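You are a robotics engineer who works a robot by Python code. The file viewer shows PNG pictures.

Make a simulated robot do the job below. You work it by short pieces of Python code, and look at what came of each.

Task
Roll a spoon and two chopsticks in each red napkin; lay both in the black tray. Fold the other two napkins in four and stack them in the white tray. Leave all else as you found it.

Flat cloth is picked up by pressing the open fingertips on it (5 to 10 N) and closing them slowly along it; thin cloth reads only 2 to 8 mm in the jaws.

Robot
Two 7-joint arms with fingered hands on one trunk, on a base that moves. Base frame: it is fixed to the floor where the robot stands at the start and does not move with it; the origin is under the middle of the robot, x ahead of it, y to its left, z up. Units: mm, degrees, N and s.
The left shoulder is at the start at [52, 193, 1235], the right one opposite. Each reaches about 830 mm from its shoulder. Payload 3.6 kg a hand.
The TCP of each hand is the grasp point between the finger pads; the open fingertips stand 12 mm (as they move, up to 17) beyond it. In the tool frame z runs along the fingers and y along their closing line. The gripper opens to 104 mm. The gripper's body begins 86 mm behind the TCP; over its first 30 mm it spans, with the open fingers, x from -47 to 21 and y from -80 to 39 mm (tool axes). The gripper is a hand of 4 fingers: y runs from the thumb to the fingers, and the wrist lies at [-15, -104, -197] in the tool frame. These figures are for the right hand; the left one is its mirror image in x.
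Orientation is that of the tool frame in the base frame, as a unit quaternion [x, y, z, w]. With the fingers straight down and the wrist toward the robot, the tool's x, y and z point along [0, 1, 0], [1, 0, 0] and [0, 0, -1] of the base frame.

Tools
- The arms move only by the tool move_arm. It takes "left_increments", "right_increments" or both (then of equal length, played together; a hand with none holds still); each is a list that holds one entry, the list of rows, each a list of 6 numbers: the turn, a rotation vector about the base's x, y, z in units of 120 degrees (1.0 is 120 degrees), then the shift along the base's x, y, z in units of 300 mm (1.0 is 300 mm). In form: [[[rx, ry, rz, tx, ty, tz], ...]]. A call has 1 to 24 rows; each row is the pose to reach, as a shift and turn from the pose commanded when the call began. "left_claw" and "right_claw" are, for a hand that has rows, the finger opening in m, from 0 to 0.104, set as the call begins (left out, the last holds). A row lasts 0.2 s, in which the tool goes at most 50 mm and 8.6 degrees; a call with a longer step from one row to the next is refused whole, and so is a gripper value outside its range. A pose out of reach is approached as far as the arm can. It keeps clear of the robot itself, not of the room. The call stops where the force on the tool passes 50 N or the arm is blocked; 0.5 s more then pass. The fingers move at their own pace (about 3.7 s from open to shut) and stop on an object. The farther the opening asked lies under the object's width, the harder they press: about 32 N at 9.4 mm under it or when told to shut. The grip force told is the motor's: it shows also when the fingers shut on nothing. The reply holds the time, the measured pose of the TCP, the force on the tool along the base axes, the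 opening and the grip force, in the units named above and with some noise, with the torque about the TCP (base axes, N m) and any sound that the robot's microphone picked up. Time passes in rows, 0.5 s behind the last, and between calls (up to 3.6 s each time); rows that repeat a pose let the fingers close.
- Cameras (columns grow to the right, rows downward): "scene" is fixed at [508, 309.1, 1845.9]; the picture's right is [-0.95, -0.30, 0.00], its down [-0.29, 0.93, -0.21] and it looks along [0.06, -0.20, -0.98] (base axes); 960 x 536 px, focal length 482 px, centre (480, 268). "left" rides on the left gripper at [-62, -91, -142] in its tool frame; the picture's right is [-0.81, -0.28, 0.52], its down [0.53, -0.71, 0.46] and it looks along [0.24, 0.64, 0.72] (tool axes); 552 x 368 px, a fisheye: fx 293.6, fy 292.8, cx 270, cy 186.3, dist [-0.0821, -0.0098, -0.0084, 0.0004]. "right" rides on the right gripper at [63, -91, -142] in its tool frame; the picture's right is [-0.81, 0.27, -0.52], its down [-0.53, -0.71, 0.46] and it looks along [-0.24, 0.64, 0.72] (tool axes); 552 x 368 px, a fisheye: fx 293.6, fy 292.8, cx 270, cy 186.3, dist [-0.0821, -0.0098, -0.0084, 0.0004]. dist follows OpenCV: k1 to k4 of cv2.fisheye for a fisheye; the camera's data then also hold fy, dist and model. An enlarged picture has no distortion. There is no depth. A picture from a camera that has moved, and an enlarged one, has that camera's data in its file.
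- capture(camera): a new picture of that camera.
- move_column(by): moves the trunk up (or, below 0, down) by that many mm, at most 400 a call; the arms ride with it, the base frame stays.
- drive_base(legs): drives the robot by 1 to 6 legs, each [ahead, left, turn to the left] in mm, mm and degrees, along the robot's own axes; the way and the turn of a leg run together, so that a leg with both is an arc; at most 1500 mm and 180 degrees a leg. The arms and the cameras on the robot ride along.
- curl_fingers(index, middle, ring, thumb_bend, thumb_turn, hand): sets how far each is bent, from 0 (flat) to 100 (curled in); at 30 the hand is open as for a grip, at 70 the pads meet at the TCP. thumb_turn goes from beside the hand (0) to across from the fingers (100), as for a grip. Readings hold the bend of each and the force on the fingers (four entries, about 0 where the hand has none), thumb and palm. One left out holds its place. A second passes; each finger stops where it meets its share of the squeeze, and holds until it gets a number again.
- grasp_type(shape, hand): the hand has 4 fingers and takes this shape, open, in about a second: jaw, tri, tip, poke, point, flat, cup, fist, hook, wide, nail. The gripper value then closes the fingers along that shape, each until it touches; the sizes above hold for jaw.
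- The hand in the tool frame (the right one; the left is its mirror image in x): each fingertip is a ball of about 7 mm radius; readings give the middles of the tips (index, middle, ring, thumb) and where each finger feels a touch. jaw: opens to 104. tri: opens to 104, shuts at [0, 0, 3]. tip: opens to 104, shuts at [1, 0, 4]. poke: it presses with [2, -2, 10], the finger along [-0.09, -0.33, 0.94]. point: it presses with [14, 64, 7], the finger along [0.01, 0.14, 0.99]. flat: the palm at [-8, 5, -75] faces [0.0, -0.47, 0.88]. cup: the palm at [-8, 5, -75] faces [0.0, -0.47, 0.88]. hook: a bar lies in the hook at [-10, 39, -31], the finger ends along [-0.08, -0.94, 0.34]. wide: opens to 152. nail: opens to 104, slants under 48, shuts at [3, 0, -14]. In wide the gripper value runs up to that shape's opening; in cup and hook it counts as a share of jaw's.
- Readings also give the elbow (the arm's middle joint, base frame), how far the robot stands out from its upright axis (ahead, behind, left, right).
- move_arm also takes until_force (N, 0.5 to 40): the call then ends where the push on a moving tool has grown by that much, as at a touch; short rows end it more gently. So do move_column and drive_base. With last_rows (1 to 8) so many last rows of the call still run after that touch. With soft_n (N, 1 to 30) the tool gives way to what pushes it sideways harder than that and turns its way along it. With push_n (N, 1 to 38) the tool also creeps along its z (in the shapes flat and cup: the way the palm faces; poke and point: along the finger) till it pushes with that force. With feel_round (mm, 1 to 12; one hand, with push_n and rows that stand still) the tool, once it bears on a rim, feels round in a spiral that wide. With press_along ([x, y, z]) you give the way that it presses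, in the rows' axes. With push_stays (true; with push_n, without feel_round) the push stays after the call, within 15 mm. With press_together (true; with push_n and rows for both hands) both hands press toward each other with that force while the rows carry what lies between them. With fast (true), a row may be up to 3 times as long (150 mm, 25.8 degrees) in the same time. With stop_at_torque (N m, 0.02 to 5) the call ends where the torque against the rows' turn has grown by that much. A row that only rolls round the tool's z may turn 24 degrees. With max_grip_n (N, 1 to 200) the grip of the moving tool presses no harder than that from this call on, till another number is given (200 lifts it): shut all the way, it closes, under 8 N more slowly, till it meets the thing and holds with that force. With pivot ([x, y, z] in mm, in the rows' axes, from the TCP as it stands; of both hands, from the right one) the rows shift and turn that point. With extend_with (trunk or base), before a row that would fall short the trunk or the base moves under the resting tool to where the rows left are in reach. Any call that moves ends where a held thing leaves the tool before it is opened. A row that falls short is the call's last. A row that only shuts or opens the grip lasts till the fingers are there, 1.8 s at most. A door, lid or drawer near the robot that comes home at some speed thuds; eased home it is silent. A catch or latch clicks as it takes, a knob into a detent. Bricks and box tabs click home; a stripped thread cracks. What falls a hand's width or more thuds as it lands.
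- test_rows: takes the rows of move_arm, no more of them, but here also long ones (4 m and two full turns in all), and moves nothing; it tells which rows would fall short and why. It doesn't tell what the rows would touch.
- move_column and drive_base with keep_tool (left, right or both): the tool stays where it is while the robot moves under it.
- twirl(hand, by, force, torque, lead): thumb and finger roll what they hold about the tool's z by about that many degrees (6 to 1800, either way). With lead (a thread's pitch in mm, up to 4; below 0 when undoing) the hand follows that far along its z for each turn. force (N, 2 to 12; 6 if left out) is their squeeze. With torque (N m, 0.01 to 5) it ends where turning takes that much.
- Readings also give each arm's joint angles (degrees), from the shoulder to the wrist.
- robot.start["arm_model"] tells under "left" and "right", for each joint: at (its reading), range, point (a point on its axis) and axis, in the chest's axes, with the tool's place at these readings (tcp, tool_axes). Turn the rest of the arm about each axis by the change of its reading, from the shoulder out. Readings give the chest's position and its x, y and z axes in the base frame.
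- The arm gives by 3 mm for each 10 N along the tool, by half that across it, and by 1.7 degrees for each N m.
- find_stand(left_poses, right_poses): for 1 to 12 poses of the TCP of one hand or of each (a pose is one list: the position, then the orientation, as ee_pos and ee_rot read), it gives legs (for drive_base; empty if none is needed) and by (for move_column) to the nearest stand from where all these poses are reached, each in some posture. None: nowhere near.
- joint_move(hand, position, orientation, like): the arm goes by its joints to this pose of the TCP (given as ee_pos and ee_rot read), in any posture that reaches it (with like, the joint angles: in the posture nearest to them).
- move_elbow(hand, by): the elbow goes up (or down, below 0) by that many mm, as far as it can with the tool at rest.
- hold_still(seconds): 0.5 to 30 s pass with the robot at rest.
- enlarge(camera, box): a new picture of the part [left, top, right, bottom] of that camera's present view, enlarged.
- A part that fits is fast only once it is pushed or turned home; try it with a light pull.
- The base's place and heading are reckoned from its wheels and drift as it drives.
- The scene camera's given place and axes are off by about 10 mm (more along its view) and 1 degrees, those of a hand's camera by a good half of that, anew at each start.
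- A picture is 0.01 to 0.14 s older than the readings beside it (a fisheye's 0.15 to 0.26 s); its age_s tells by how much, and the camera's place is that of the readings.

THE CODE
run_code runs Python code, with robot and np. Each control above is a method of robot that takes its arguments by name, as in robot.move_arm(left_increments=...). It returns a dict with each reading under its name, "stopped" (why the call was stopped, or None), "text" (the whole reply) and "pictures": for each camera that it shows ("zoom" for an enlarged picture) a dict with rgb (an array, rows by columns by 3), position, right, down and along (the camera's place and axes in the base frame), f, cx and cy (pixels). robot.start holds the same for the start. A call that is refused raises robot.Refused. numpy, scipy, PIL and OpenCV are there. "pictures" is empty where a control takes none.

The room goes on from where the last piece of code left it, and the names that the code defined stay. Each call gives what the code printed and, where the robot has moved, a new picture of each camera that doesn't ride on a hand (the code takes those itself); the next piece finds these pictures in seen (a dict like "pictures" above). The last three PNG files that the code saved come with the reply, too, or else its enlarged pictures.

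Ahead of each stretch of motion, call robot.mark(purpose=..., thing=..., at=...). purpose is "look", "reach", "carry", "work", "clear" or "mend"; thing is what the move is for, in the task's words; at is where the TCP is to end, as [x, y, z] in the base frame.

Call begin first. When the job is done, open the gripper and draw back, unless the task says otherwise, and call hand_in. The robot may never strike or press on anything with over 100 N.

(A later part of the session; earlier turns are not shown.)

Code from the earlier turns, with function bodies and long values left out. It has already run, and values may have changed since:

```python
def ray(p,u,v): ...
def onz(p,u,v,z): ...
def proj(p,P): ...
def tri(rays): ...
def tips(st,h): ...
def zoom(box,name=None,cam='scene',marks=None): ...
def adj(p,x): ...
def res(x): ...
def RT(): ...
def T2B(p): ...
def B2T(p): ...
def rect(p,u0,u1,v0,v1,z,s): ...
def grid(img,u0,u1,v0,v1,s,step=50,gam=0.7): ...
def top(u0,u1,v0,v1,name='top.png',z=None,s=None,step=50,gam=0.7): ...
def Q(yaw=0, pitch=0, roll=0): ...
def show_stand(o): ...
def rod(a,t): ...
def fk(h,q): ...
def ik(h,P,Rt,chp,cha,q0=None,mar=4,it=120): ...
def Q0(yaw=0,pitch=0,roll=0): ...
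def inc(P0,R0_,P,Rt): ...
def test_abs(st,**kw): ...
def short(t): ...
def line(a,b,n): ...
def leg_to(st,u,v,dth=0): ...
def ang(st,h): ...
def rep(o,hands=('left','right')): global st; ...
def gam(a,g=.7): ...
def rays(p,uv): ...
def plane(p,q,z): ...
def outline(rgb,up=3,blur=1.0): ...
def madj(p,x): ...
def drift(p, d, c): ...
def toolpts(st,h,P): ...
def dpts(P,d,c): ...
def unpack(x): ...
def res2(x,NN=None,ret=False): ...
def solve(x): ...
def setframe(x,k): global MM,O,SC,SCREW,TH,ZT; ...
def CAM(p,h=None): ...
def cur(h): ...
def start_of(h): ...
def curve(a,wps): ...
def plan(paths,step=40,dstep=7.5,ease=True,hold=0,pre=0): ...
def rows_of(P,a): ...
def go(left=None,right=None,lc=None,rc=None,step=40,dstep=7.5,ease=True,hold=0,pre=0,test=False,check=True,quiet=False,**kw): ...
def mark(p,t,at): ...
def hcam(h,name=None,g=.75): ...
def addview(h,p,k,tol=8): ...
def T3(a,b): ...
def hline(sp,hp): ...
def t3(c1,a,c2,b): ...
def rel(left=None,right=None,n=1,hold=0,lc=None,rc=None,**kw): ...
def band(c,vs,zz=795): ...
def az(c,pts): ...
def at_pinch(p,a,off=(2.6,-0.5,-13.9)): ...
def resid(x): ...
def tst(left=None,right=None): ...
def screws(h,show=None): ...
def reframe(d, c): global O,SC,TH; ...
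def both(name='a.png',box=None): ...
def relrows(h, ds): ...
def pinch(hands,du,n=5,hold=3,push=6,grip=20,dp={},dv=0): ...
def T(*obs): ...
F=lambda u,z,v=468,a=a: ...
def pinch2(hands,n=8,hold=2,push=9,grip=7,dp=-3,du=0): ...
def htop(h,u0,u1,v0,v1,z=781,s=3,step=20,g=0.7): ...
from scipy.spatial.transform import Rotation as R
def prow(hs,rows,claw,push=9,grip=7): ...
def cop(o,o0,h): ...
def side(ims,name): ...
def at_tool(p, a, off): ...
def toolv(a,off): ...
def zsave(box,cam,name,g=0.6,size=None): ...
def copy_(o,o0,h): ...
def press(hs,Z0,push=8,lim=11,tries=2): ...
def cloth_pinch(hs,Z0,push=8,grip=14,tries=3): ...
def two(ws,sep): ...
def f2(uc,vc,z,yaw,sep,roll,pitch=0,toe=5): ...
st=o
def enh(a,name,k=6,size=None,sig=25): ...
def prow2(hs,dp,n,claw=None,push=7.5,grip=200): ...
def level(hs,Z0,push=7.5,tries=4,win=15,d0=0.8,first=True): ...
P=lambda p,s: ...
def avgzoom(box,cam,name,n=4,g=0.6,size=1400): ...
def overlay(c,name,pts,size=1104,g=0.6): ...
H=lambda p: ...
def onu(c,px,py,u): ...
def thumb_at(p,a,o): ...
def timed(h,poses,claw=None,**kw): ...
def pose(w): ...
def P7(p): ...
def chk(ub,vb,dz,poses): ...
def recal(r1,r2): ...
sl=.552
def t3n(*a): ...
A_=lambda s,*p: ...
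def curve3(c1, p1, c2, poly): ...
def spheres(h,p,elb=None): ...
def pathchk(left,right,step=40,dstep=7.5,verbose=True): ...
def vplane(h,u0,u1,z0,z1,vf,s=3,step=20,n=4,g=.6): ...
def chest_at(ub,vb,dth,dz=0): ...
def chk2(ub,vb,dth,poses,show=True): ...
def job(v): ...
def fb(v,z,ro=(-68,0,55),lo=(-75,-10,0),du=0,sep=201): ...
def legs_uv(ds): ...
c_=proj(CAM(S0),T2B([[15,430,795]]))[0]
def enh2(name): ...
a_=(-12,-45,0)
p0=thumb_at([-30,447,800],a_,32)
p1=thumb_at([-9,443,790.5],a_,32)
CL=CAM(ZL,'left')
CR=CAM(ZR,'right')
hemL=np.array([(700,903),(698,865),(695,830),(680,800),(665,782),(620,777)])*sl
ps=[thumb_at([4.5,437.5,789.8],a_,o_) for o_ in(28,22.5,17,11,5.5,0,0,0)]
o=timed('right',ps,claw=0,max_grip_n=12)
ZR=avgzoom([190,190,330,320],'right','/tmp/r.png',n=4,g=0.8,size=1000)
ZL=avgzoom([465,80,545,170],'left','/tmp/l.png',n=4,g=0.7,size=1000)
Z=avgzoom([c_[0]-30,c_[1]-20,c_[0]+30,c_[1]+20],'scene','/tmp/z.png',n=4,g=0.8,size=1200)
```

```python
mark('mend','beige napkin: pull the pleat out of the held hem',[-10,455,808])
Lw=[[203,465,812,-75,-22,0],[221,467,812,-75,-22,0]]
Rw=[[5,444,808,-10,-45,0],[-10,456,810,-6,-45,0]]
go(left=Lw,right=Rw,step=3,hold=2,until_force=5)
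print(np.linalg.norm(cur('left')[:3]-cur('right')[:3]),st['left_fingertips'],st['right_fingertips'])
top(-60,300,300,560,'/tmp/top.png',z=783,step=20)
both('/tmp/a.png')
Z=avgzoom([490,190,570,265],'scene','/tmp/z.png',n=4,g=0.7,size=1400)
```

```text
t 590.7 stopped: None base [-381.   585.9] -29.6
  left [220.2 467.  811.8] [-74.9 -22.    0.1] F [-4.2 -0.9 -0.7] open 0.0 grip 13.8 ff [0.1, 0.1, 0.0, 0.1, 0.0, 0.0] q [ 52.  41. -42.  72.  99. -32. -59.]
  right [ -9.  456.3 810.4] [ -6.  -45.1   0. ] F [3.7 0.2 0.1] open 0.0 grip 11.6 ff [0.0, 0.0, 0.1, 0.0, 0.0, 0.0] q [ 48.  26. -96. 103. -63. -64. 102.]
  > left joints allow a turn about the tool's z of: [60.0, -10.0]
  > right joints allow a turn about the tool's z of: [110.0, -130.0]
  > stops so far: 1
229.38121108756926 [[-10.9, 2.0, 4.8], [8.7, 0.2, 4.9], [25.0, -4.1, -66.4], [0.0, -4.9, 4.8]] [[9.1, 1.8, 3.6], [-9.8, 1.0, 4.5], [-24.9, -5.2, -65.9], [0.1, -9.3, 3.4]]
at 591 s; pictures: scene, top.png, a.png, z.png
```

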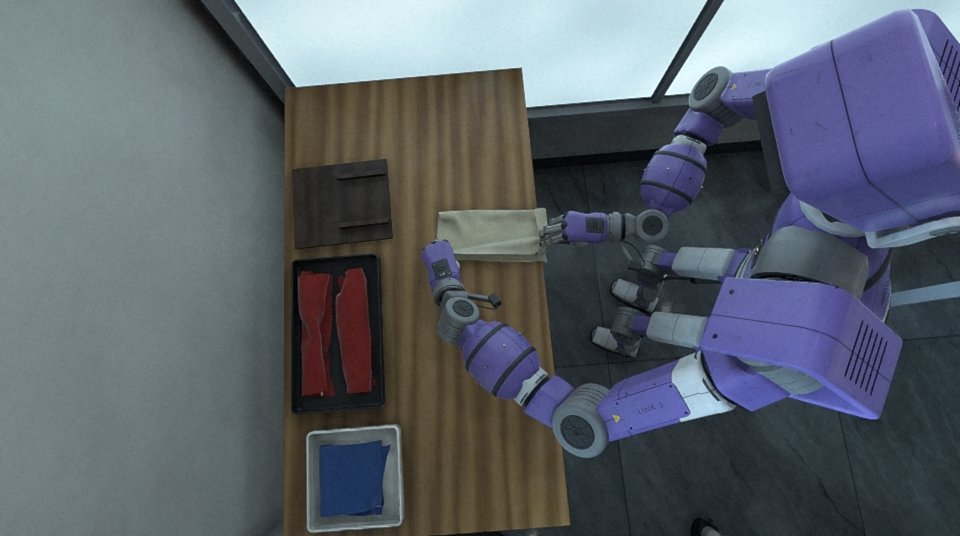

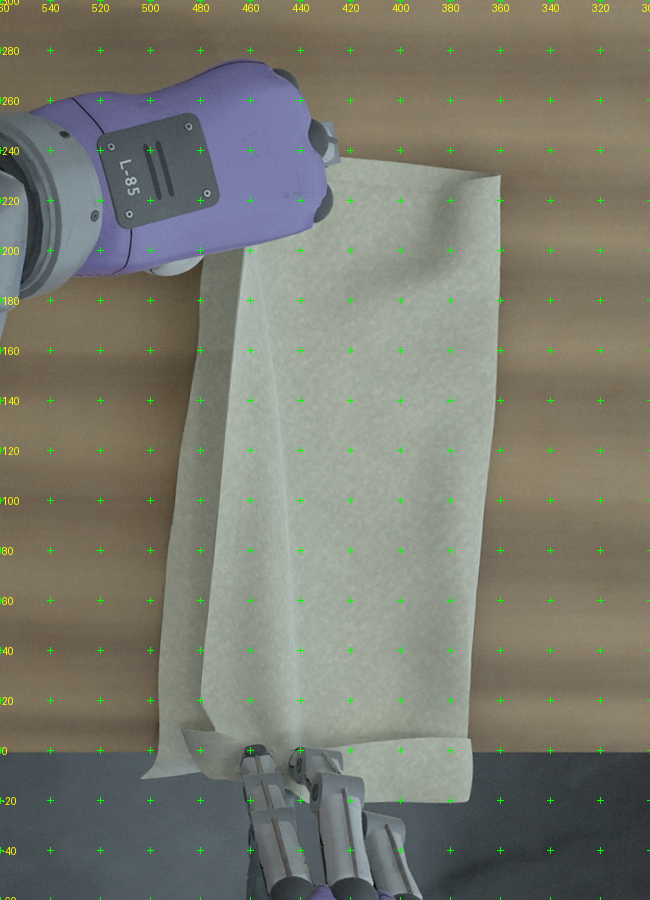

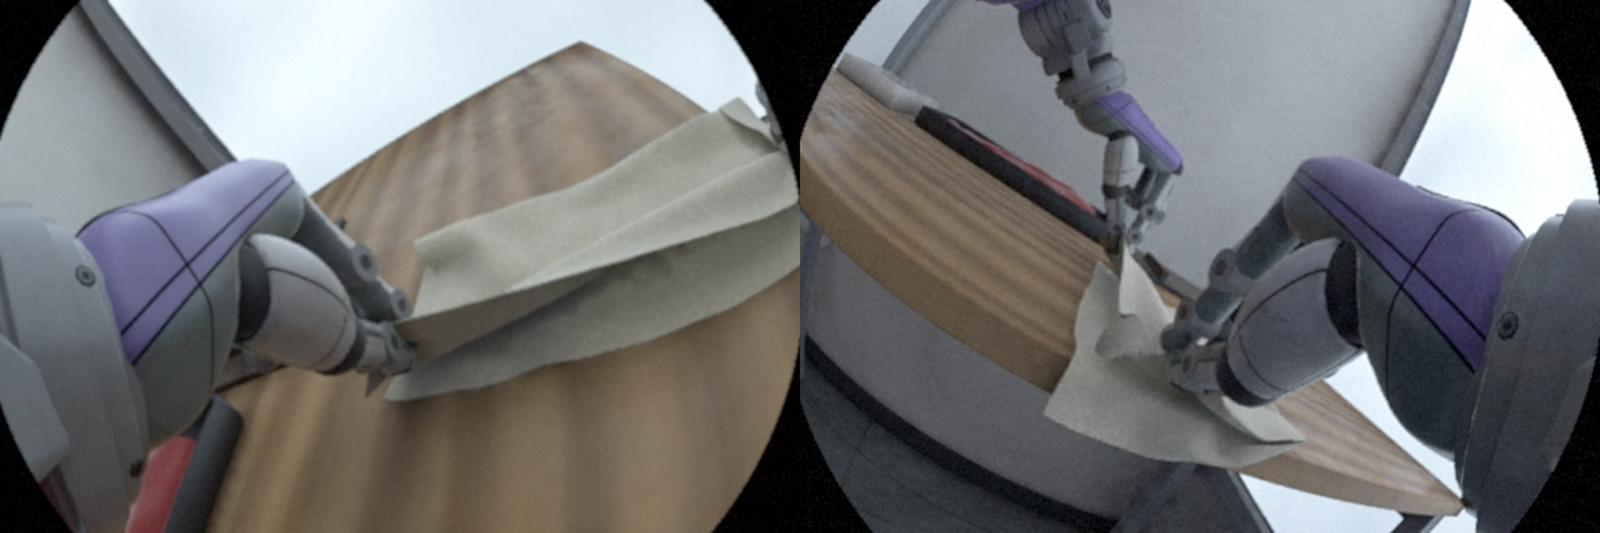

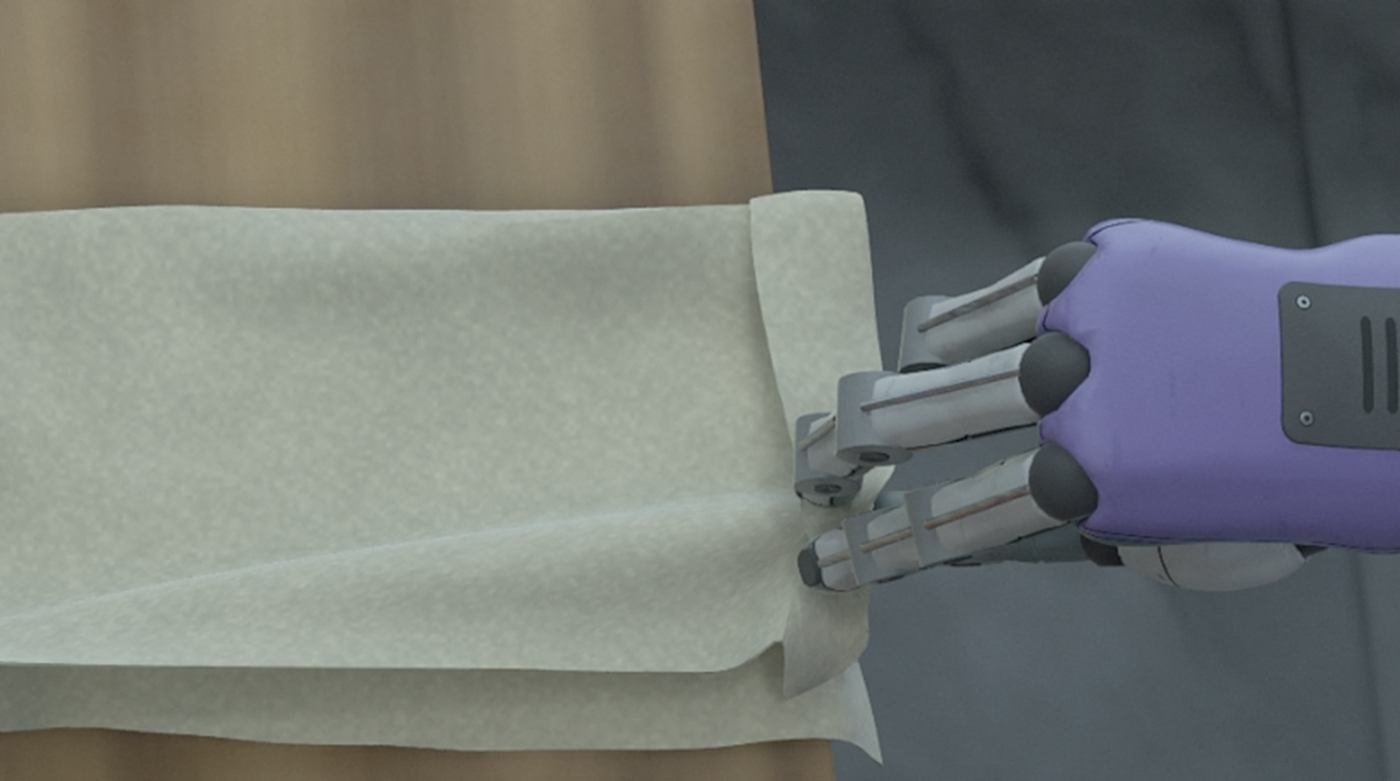

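```python
ZR=avgzoom([160,200,370,340],'right','/tmp/r.png',n=8,g=0.8,size=1400)
ZL=avgzoom([440,40,552,190],'left','/tmp/l.png',n=8,g=0.7,size=1000)
Z=avgzoom([515,200,570,270],'scene','/tmp/z.png',n=10,g=1.0,size=1400);enh2('/tmp/z.png')
```

```text
at 591 s; pictures: r.png, l.png, z.png
```

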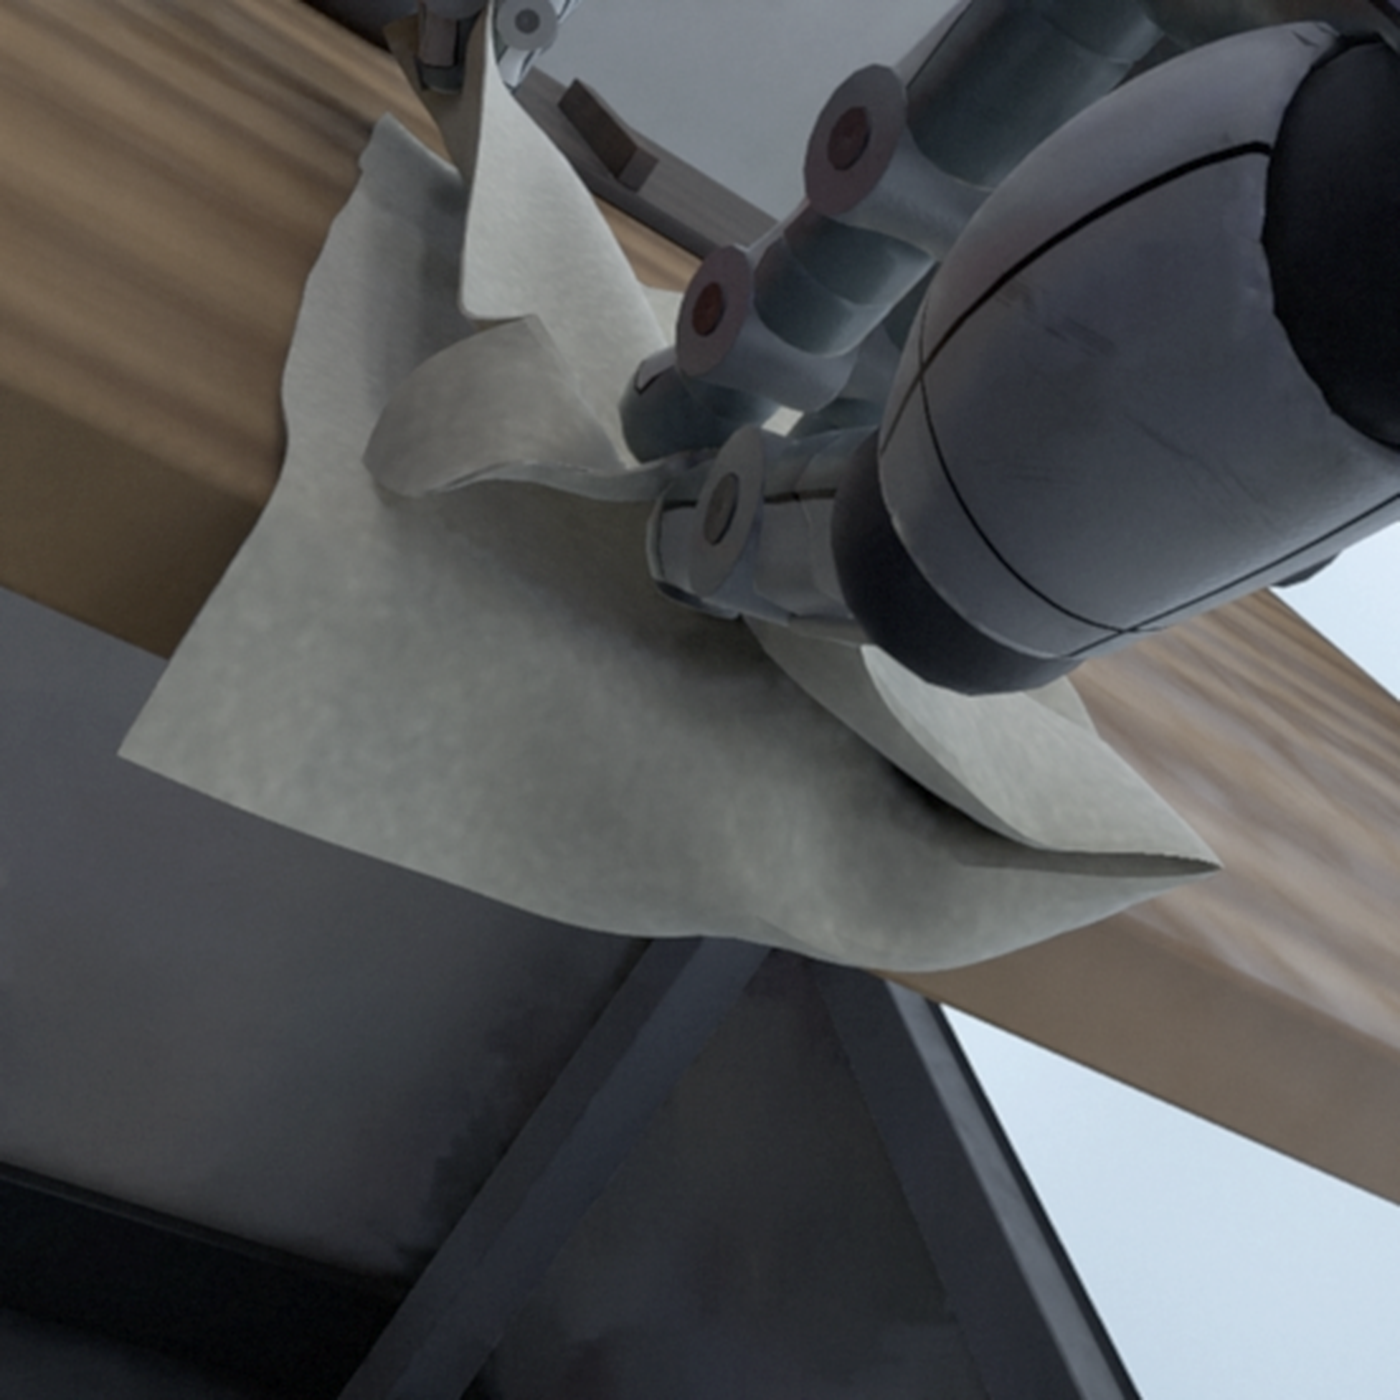

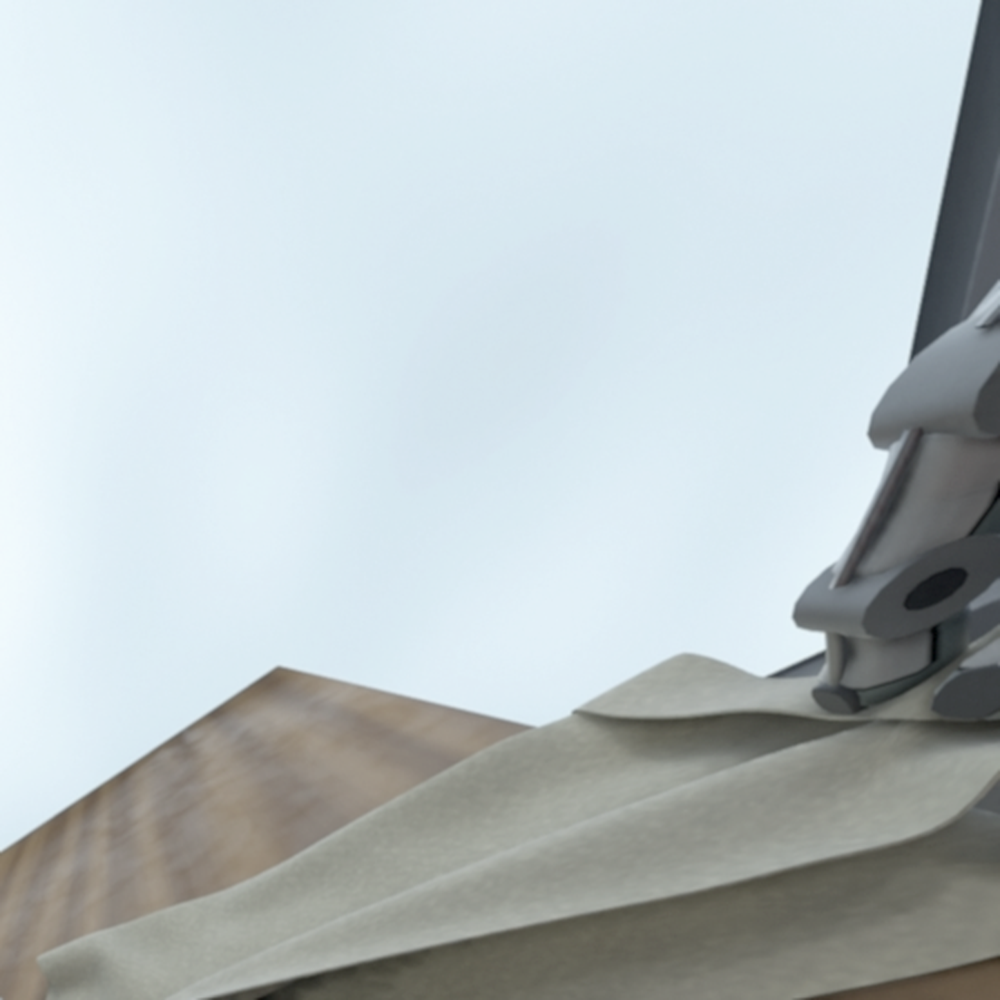

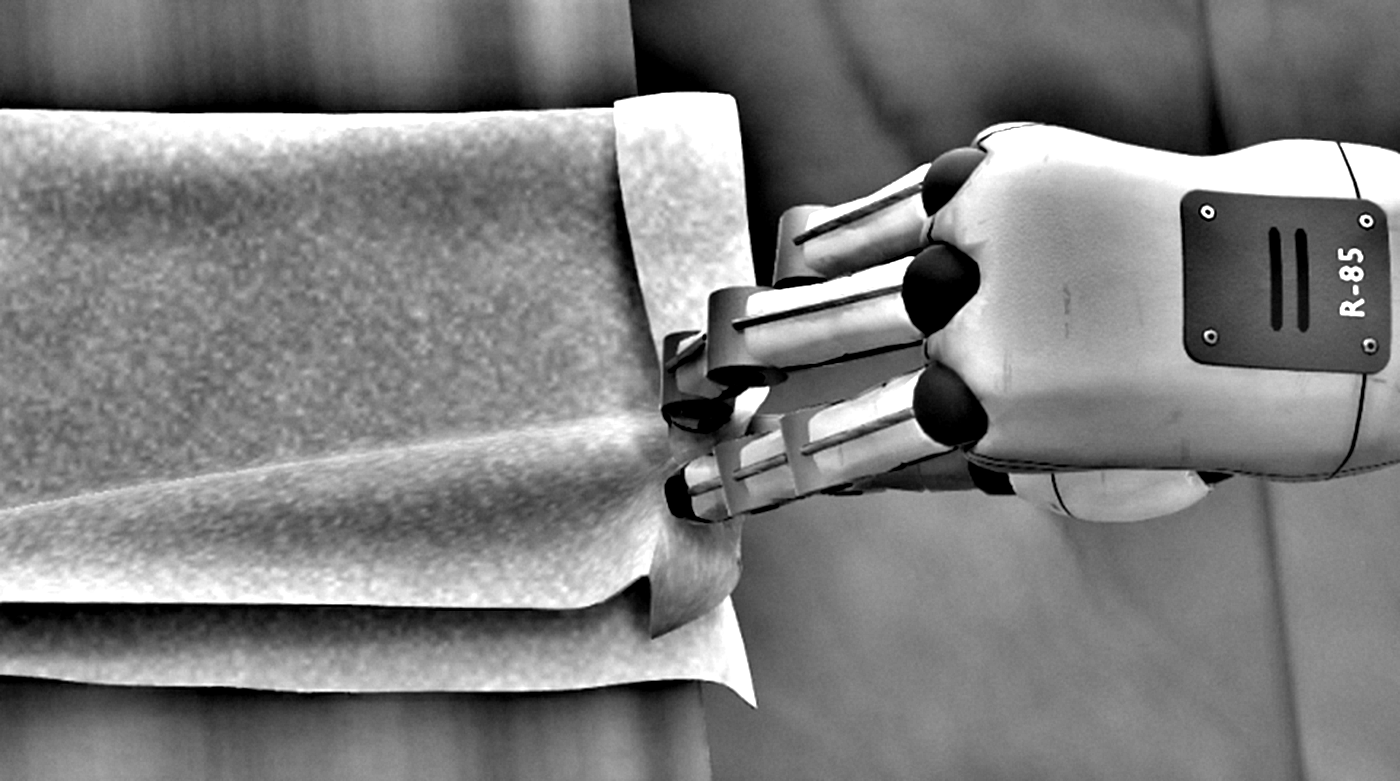

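```python
def eul(Rq):
    M=RT().inv()*Rq*R.from_quat([.70711,.70711,0,0]).inv()
    return [float(a) for a in M.as_euler('ZYX',degrees=True)]
def spin(a,phi): return eul(Q(*a)*R.from_euler('z',phi,degrees=True))
E_=(-4,-50,0)
print([np.round(spin(E_,p)) for p in(0,30,60,90,120)])
Lw=[[212,420,880,-75,-15,0],[208,360,912,-75,-10,0],[208,300,885,-75,-5,0],[208,275,858,-75,-5,0]]
Rw=[[-12,420,868,*spin(E_,35)],[-14,372,892,*spin(E_,75)],[-14,325,868,*spin(E_,100)],[-14,300,840,*spin(E_,112)]]
print(pathchk(Lw,Rw,verbose=False));go(left=Lw,right=Rw,step=22,test=True)
```

```text
[array([ -4., -50.,   0.]), array([-46., -42.,  31.]), array([-74., -23.,  46.]), array([-94.,   0.,  50.]), array([-114.,   23.,   46.])]
135.84893032570525
20 rows: every row is in reach
at 591 s; pictures: scene
```

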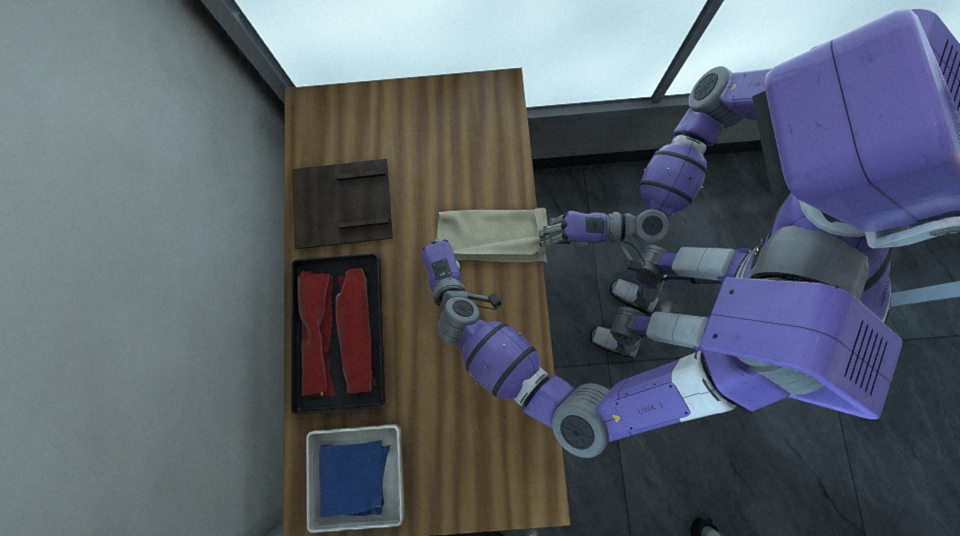

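```python
mark('mend','beige napkin: open the fold to free the cuff',[97,288,850])
go(left=Lw,right=Rw,step=22,hold=1)
top(-80,300,240,560,'/tmp/top.png',z=782,step=20)
both('/tmp/a.png')
```

```text
t 595.4 stopped: None base [-381.   585.9] -29.6
  left [207.  275.1 857.9] [-75.  -5.  -0.] F [-0.8  0.2 -0.4] open 0.0 grip 13.8 ff [0.1, 0.0, 0.0, 0.0, 0.0, 0.0] q [ 81.  11. -59.  46.  69. -45. -24.]
  right [-13.8 300.4 840.2] [-108.7   16.8   47.9] F [ 0.5 -0.1 -0.1] open 0.0 grip 12.2 ff [0.0, 0.0, 0.1, 0.0, 0.0, 0.0] q [ 29.  15. -47. 113. -28. -91. 146.]
  > left joints allow a turn about the tool's z of: [10.0, -90.0]
  > right joints allow a turn about the tool's z of: [90.0, -230.0]
  > stops so far: 1
at 595 s; pictures: scene, top.png, a.png
```

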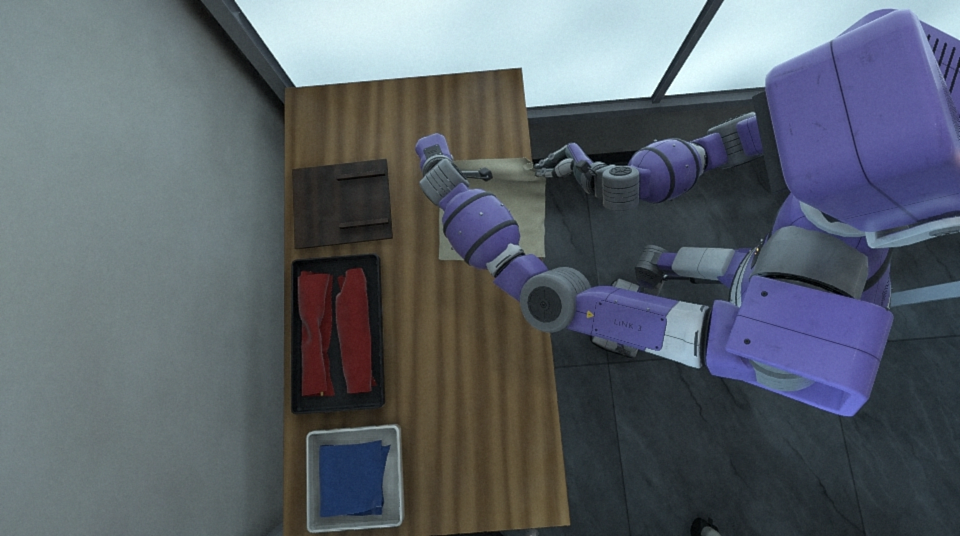

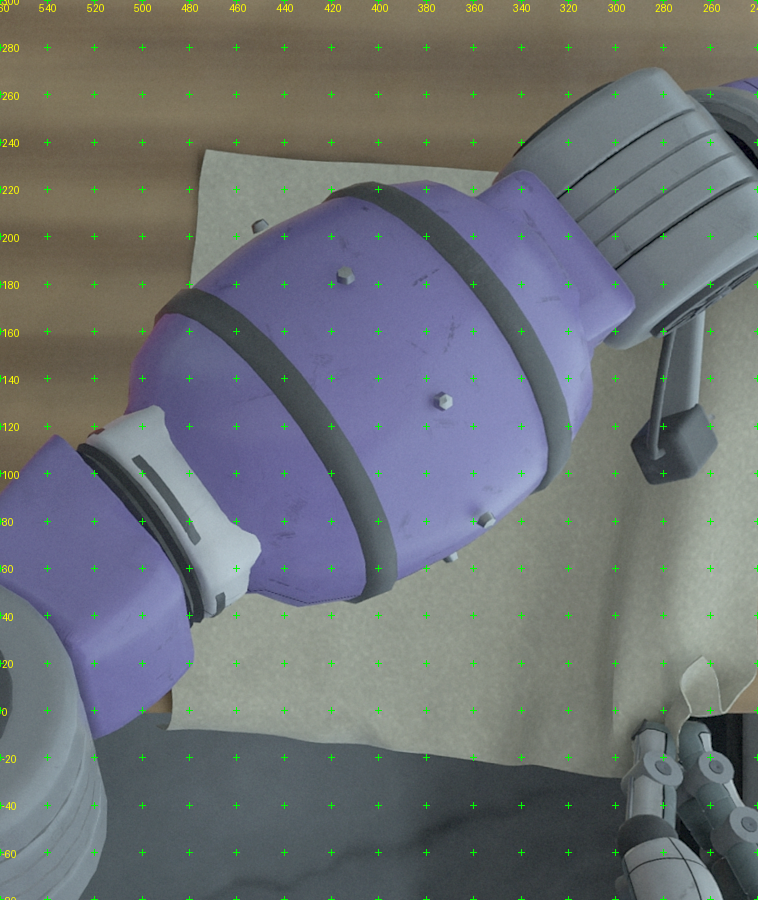

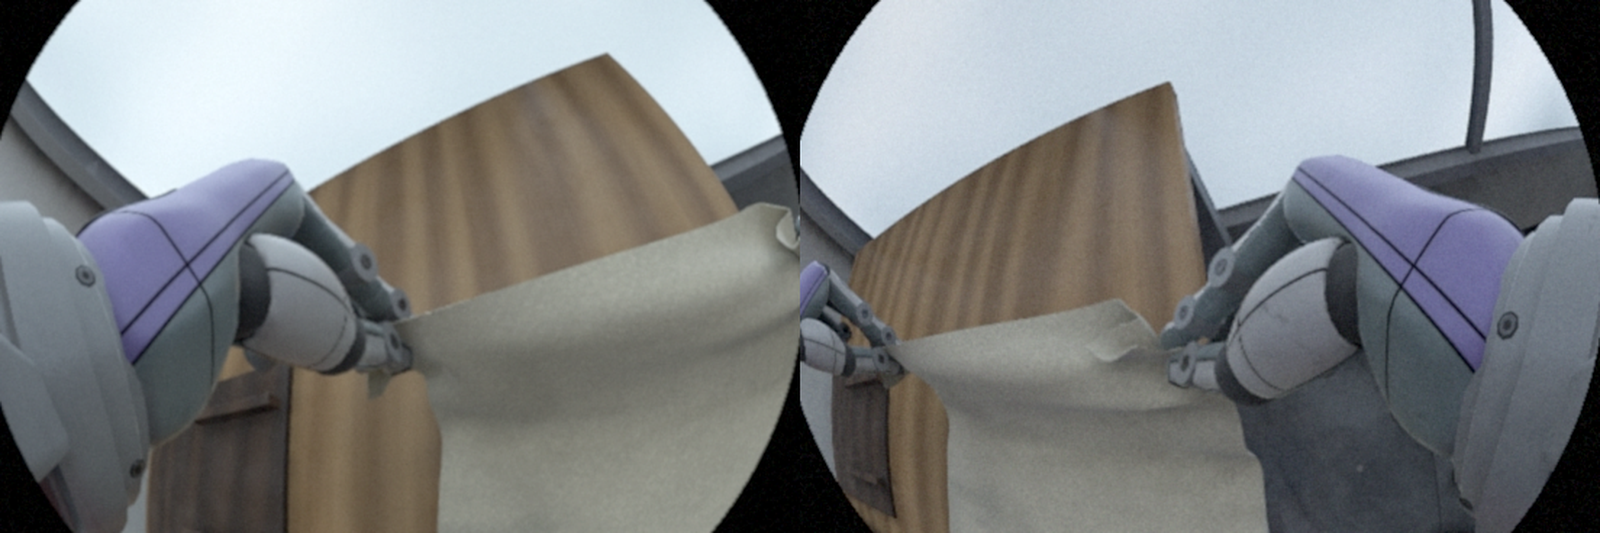

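```python
ZR=avgzoom([170,180,370,368],'right','/tmp/r.png',n=8,g=0.8,size=1200)
ZL=avgzoom([440,100,552,260],'left','/tmp/l.png',n=8,g=0.7,size=1000)
Z=avgzoom([510,150,570,205],'scene','/tmp/z.png',n=10,g=0.8,size=1400)
```

```text
at 595 s; pictures: r.png, l.png, z.png
```

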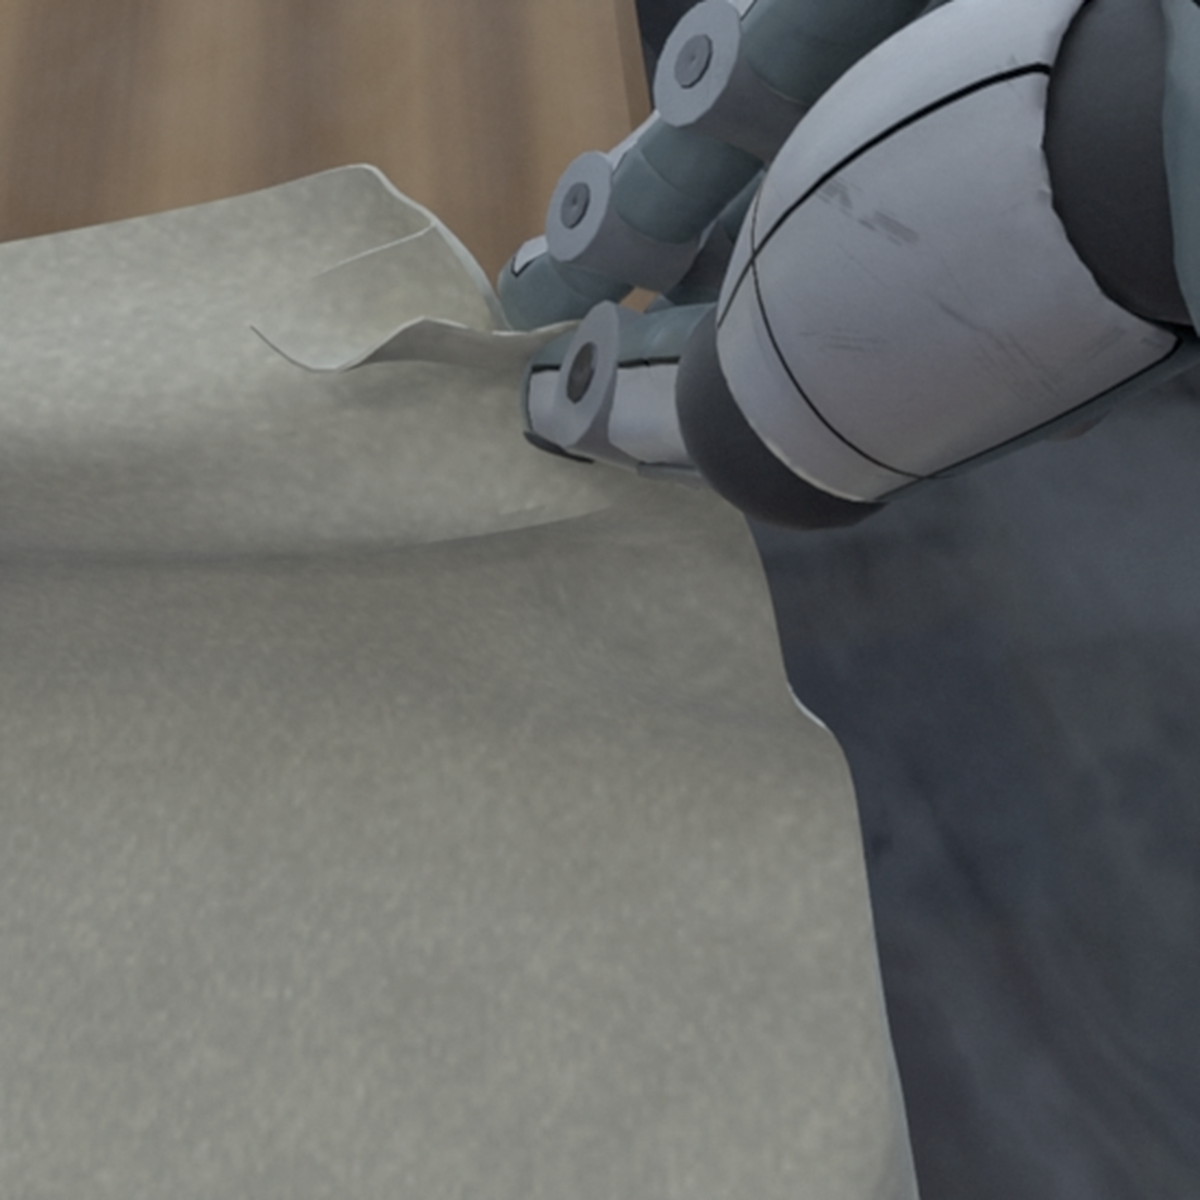

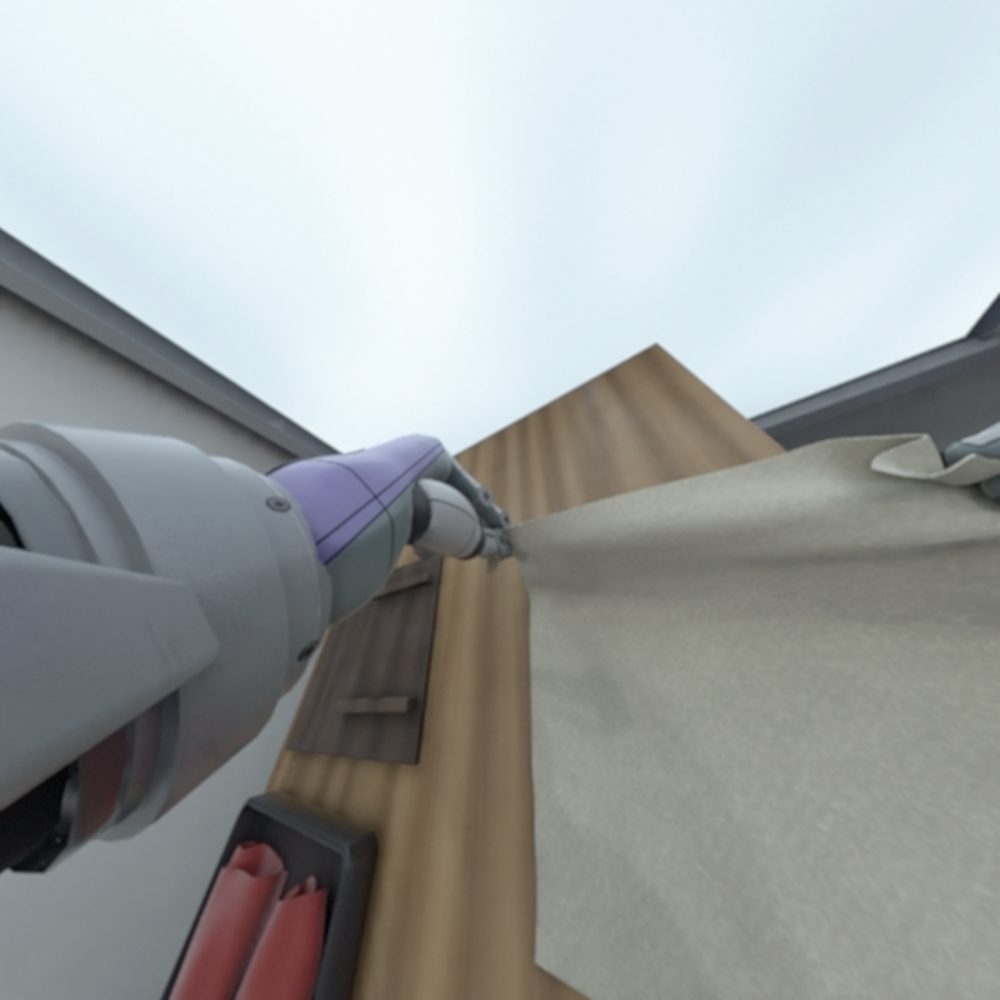

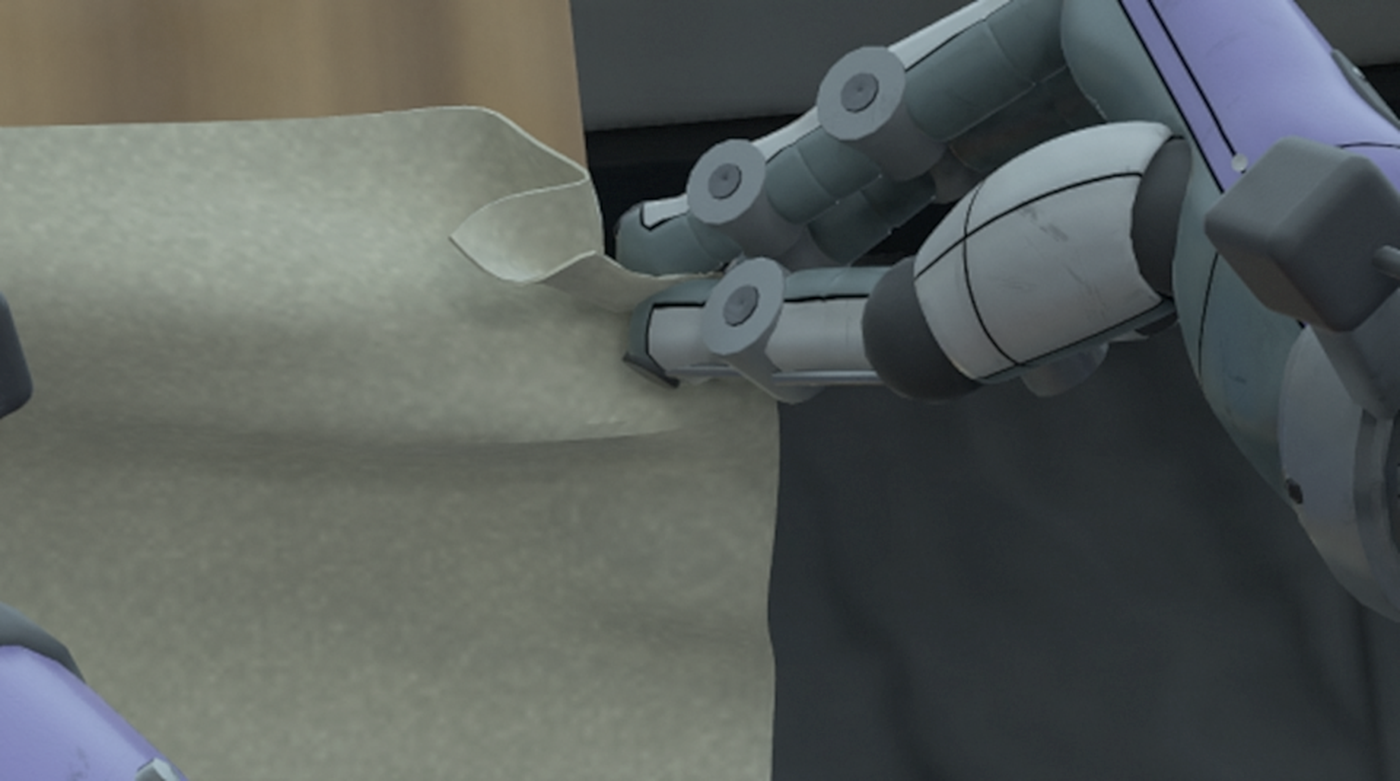

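```python
Lw=[[211,250,835,-68,-14,0]]
Rw=[[-12,258,812,*spin(E_,118)]]
mark('mend','beige napkin: lay the curled corner flat',[-12,258,812])
go(left=Lw,right=Rw,step=16,quiet=True)
mark('clear','beige napkin: near corner',[-70,245,815])
go(right=[[-14,256,812,*spin(E_,118)],[-40,248,812,*spin(E_,118)],[-70,245,815,*spin(E_,118)]],rc=38,pre=6,step=14,hold=1)
top(-80,300,180,540,'/tmp/top.png',z=782,step=20)
both('/tmp/a.png')
```

```text
t 600.8 stopped: None base [-381.   585.9] -29.6
  right [-70.2 245.5 815.3] [-112.5   20.9   46.7] F [ 0.1  0.4 -0.4] open 36.7 grip 0.0 ff [0.0, 0.0, 0.1, 0.1, 0.0, 0.0] q [ 21.  26. -39. 118. -21. -85. 150.]
  > right joints allow a turn about the tool's z of: [110.0, -230.0]
  > stops so far: 1
at 601 s; pictures: scene, top.png, a.png
```

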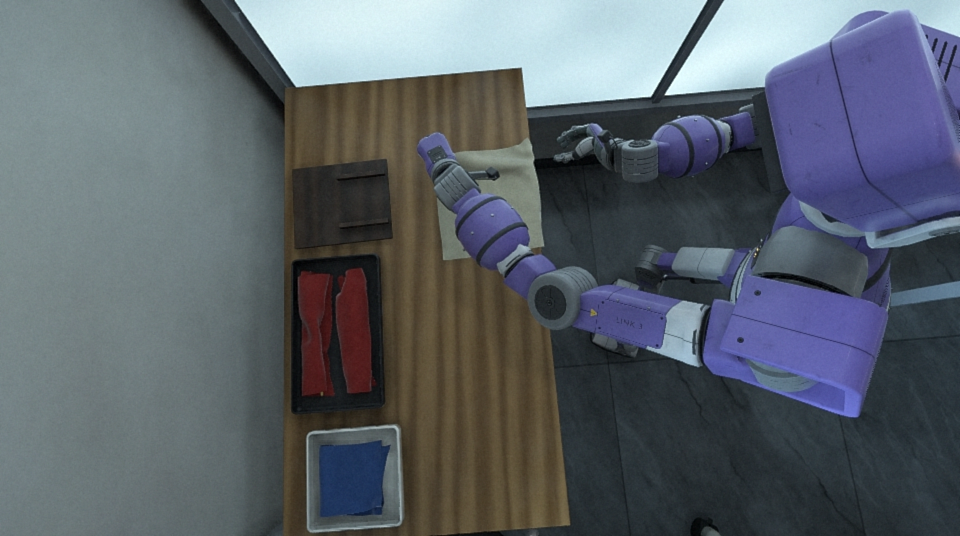

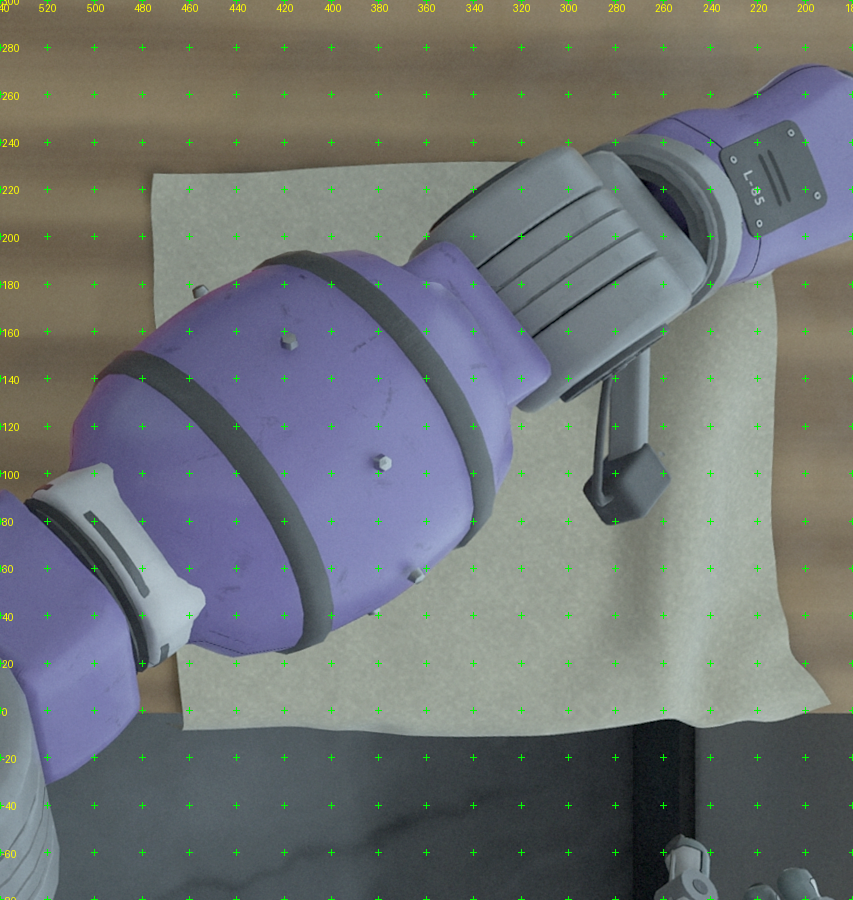

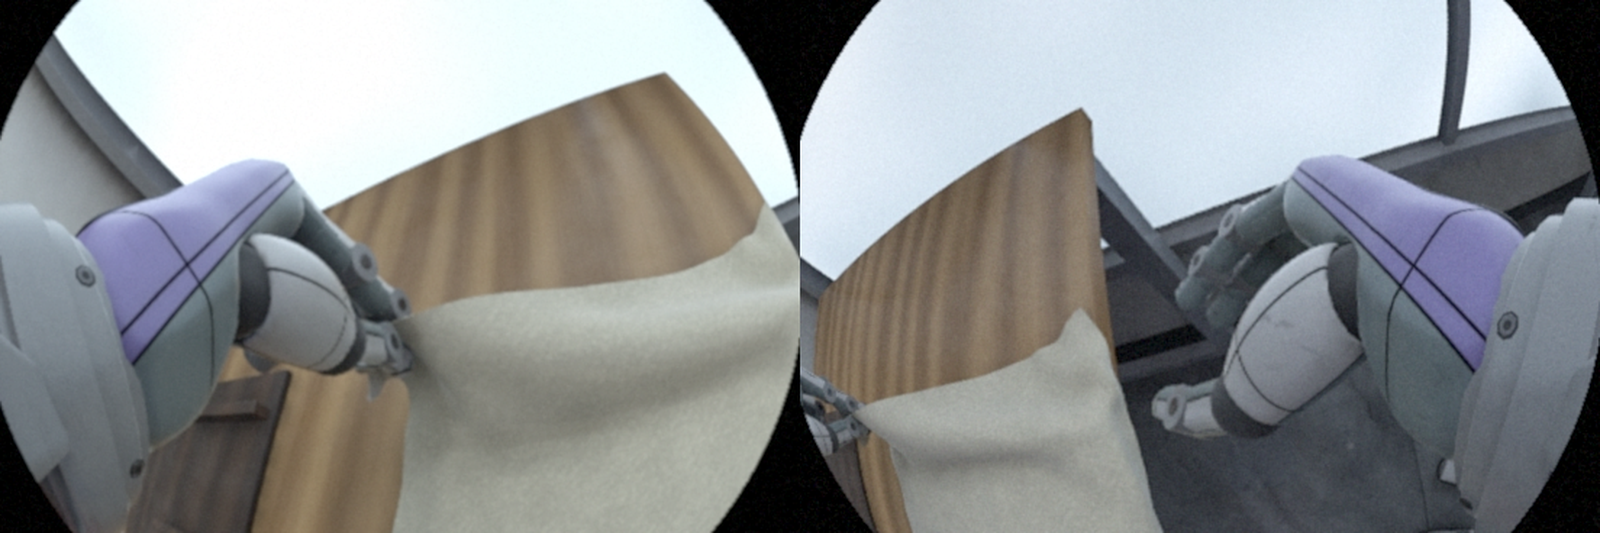

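```python
ZR=avgzoom([140,190,300,368],'right','/tmp/r.png',n=10,g=0.7,size=1200)
ZL=avgzoom([490,120,552,210],'left','/tmp/l.png',n=8,g=0.7,size=1000)
Z=avgzoom([500,125,560,185],'scene','/tmp/z.png',n=10,g=1,size=1400);enh2('/tmp/z.png')
print(B2T(ZR['position']))
```

```text
[-111.4  299.9  980.9]
at 601 s; pictures: r.png, l.png, z.png
```

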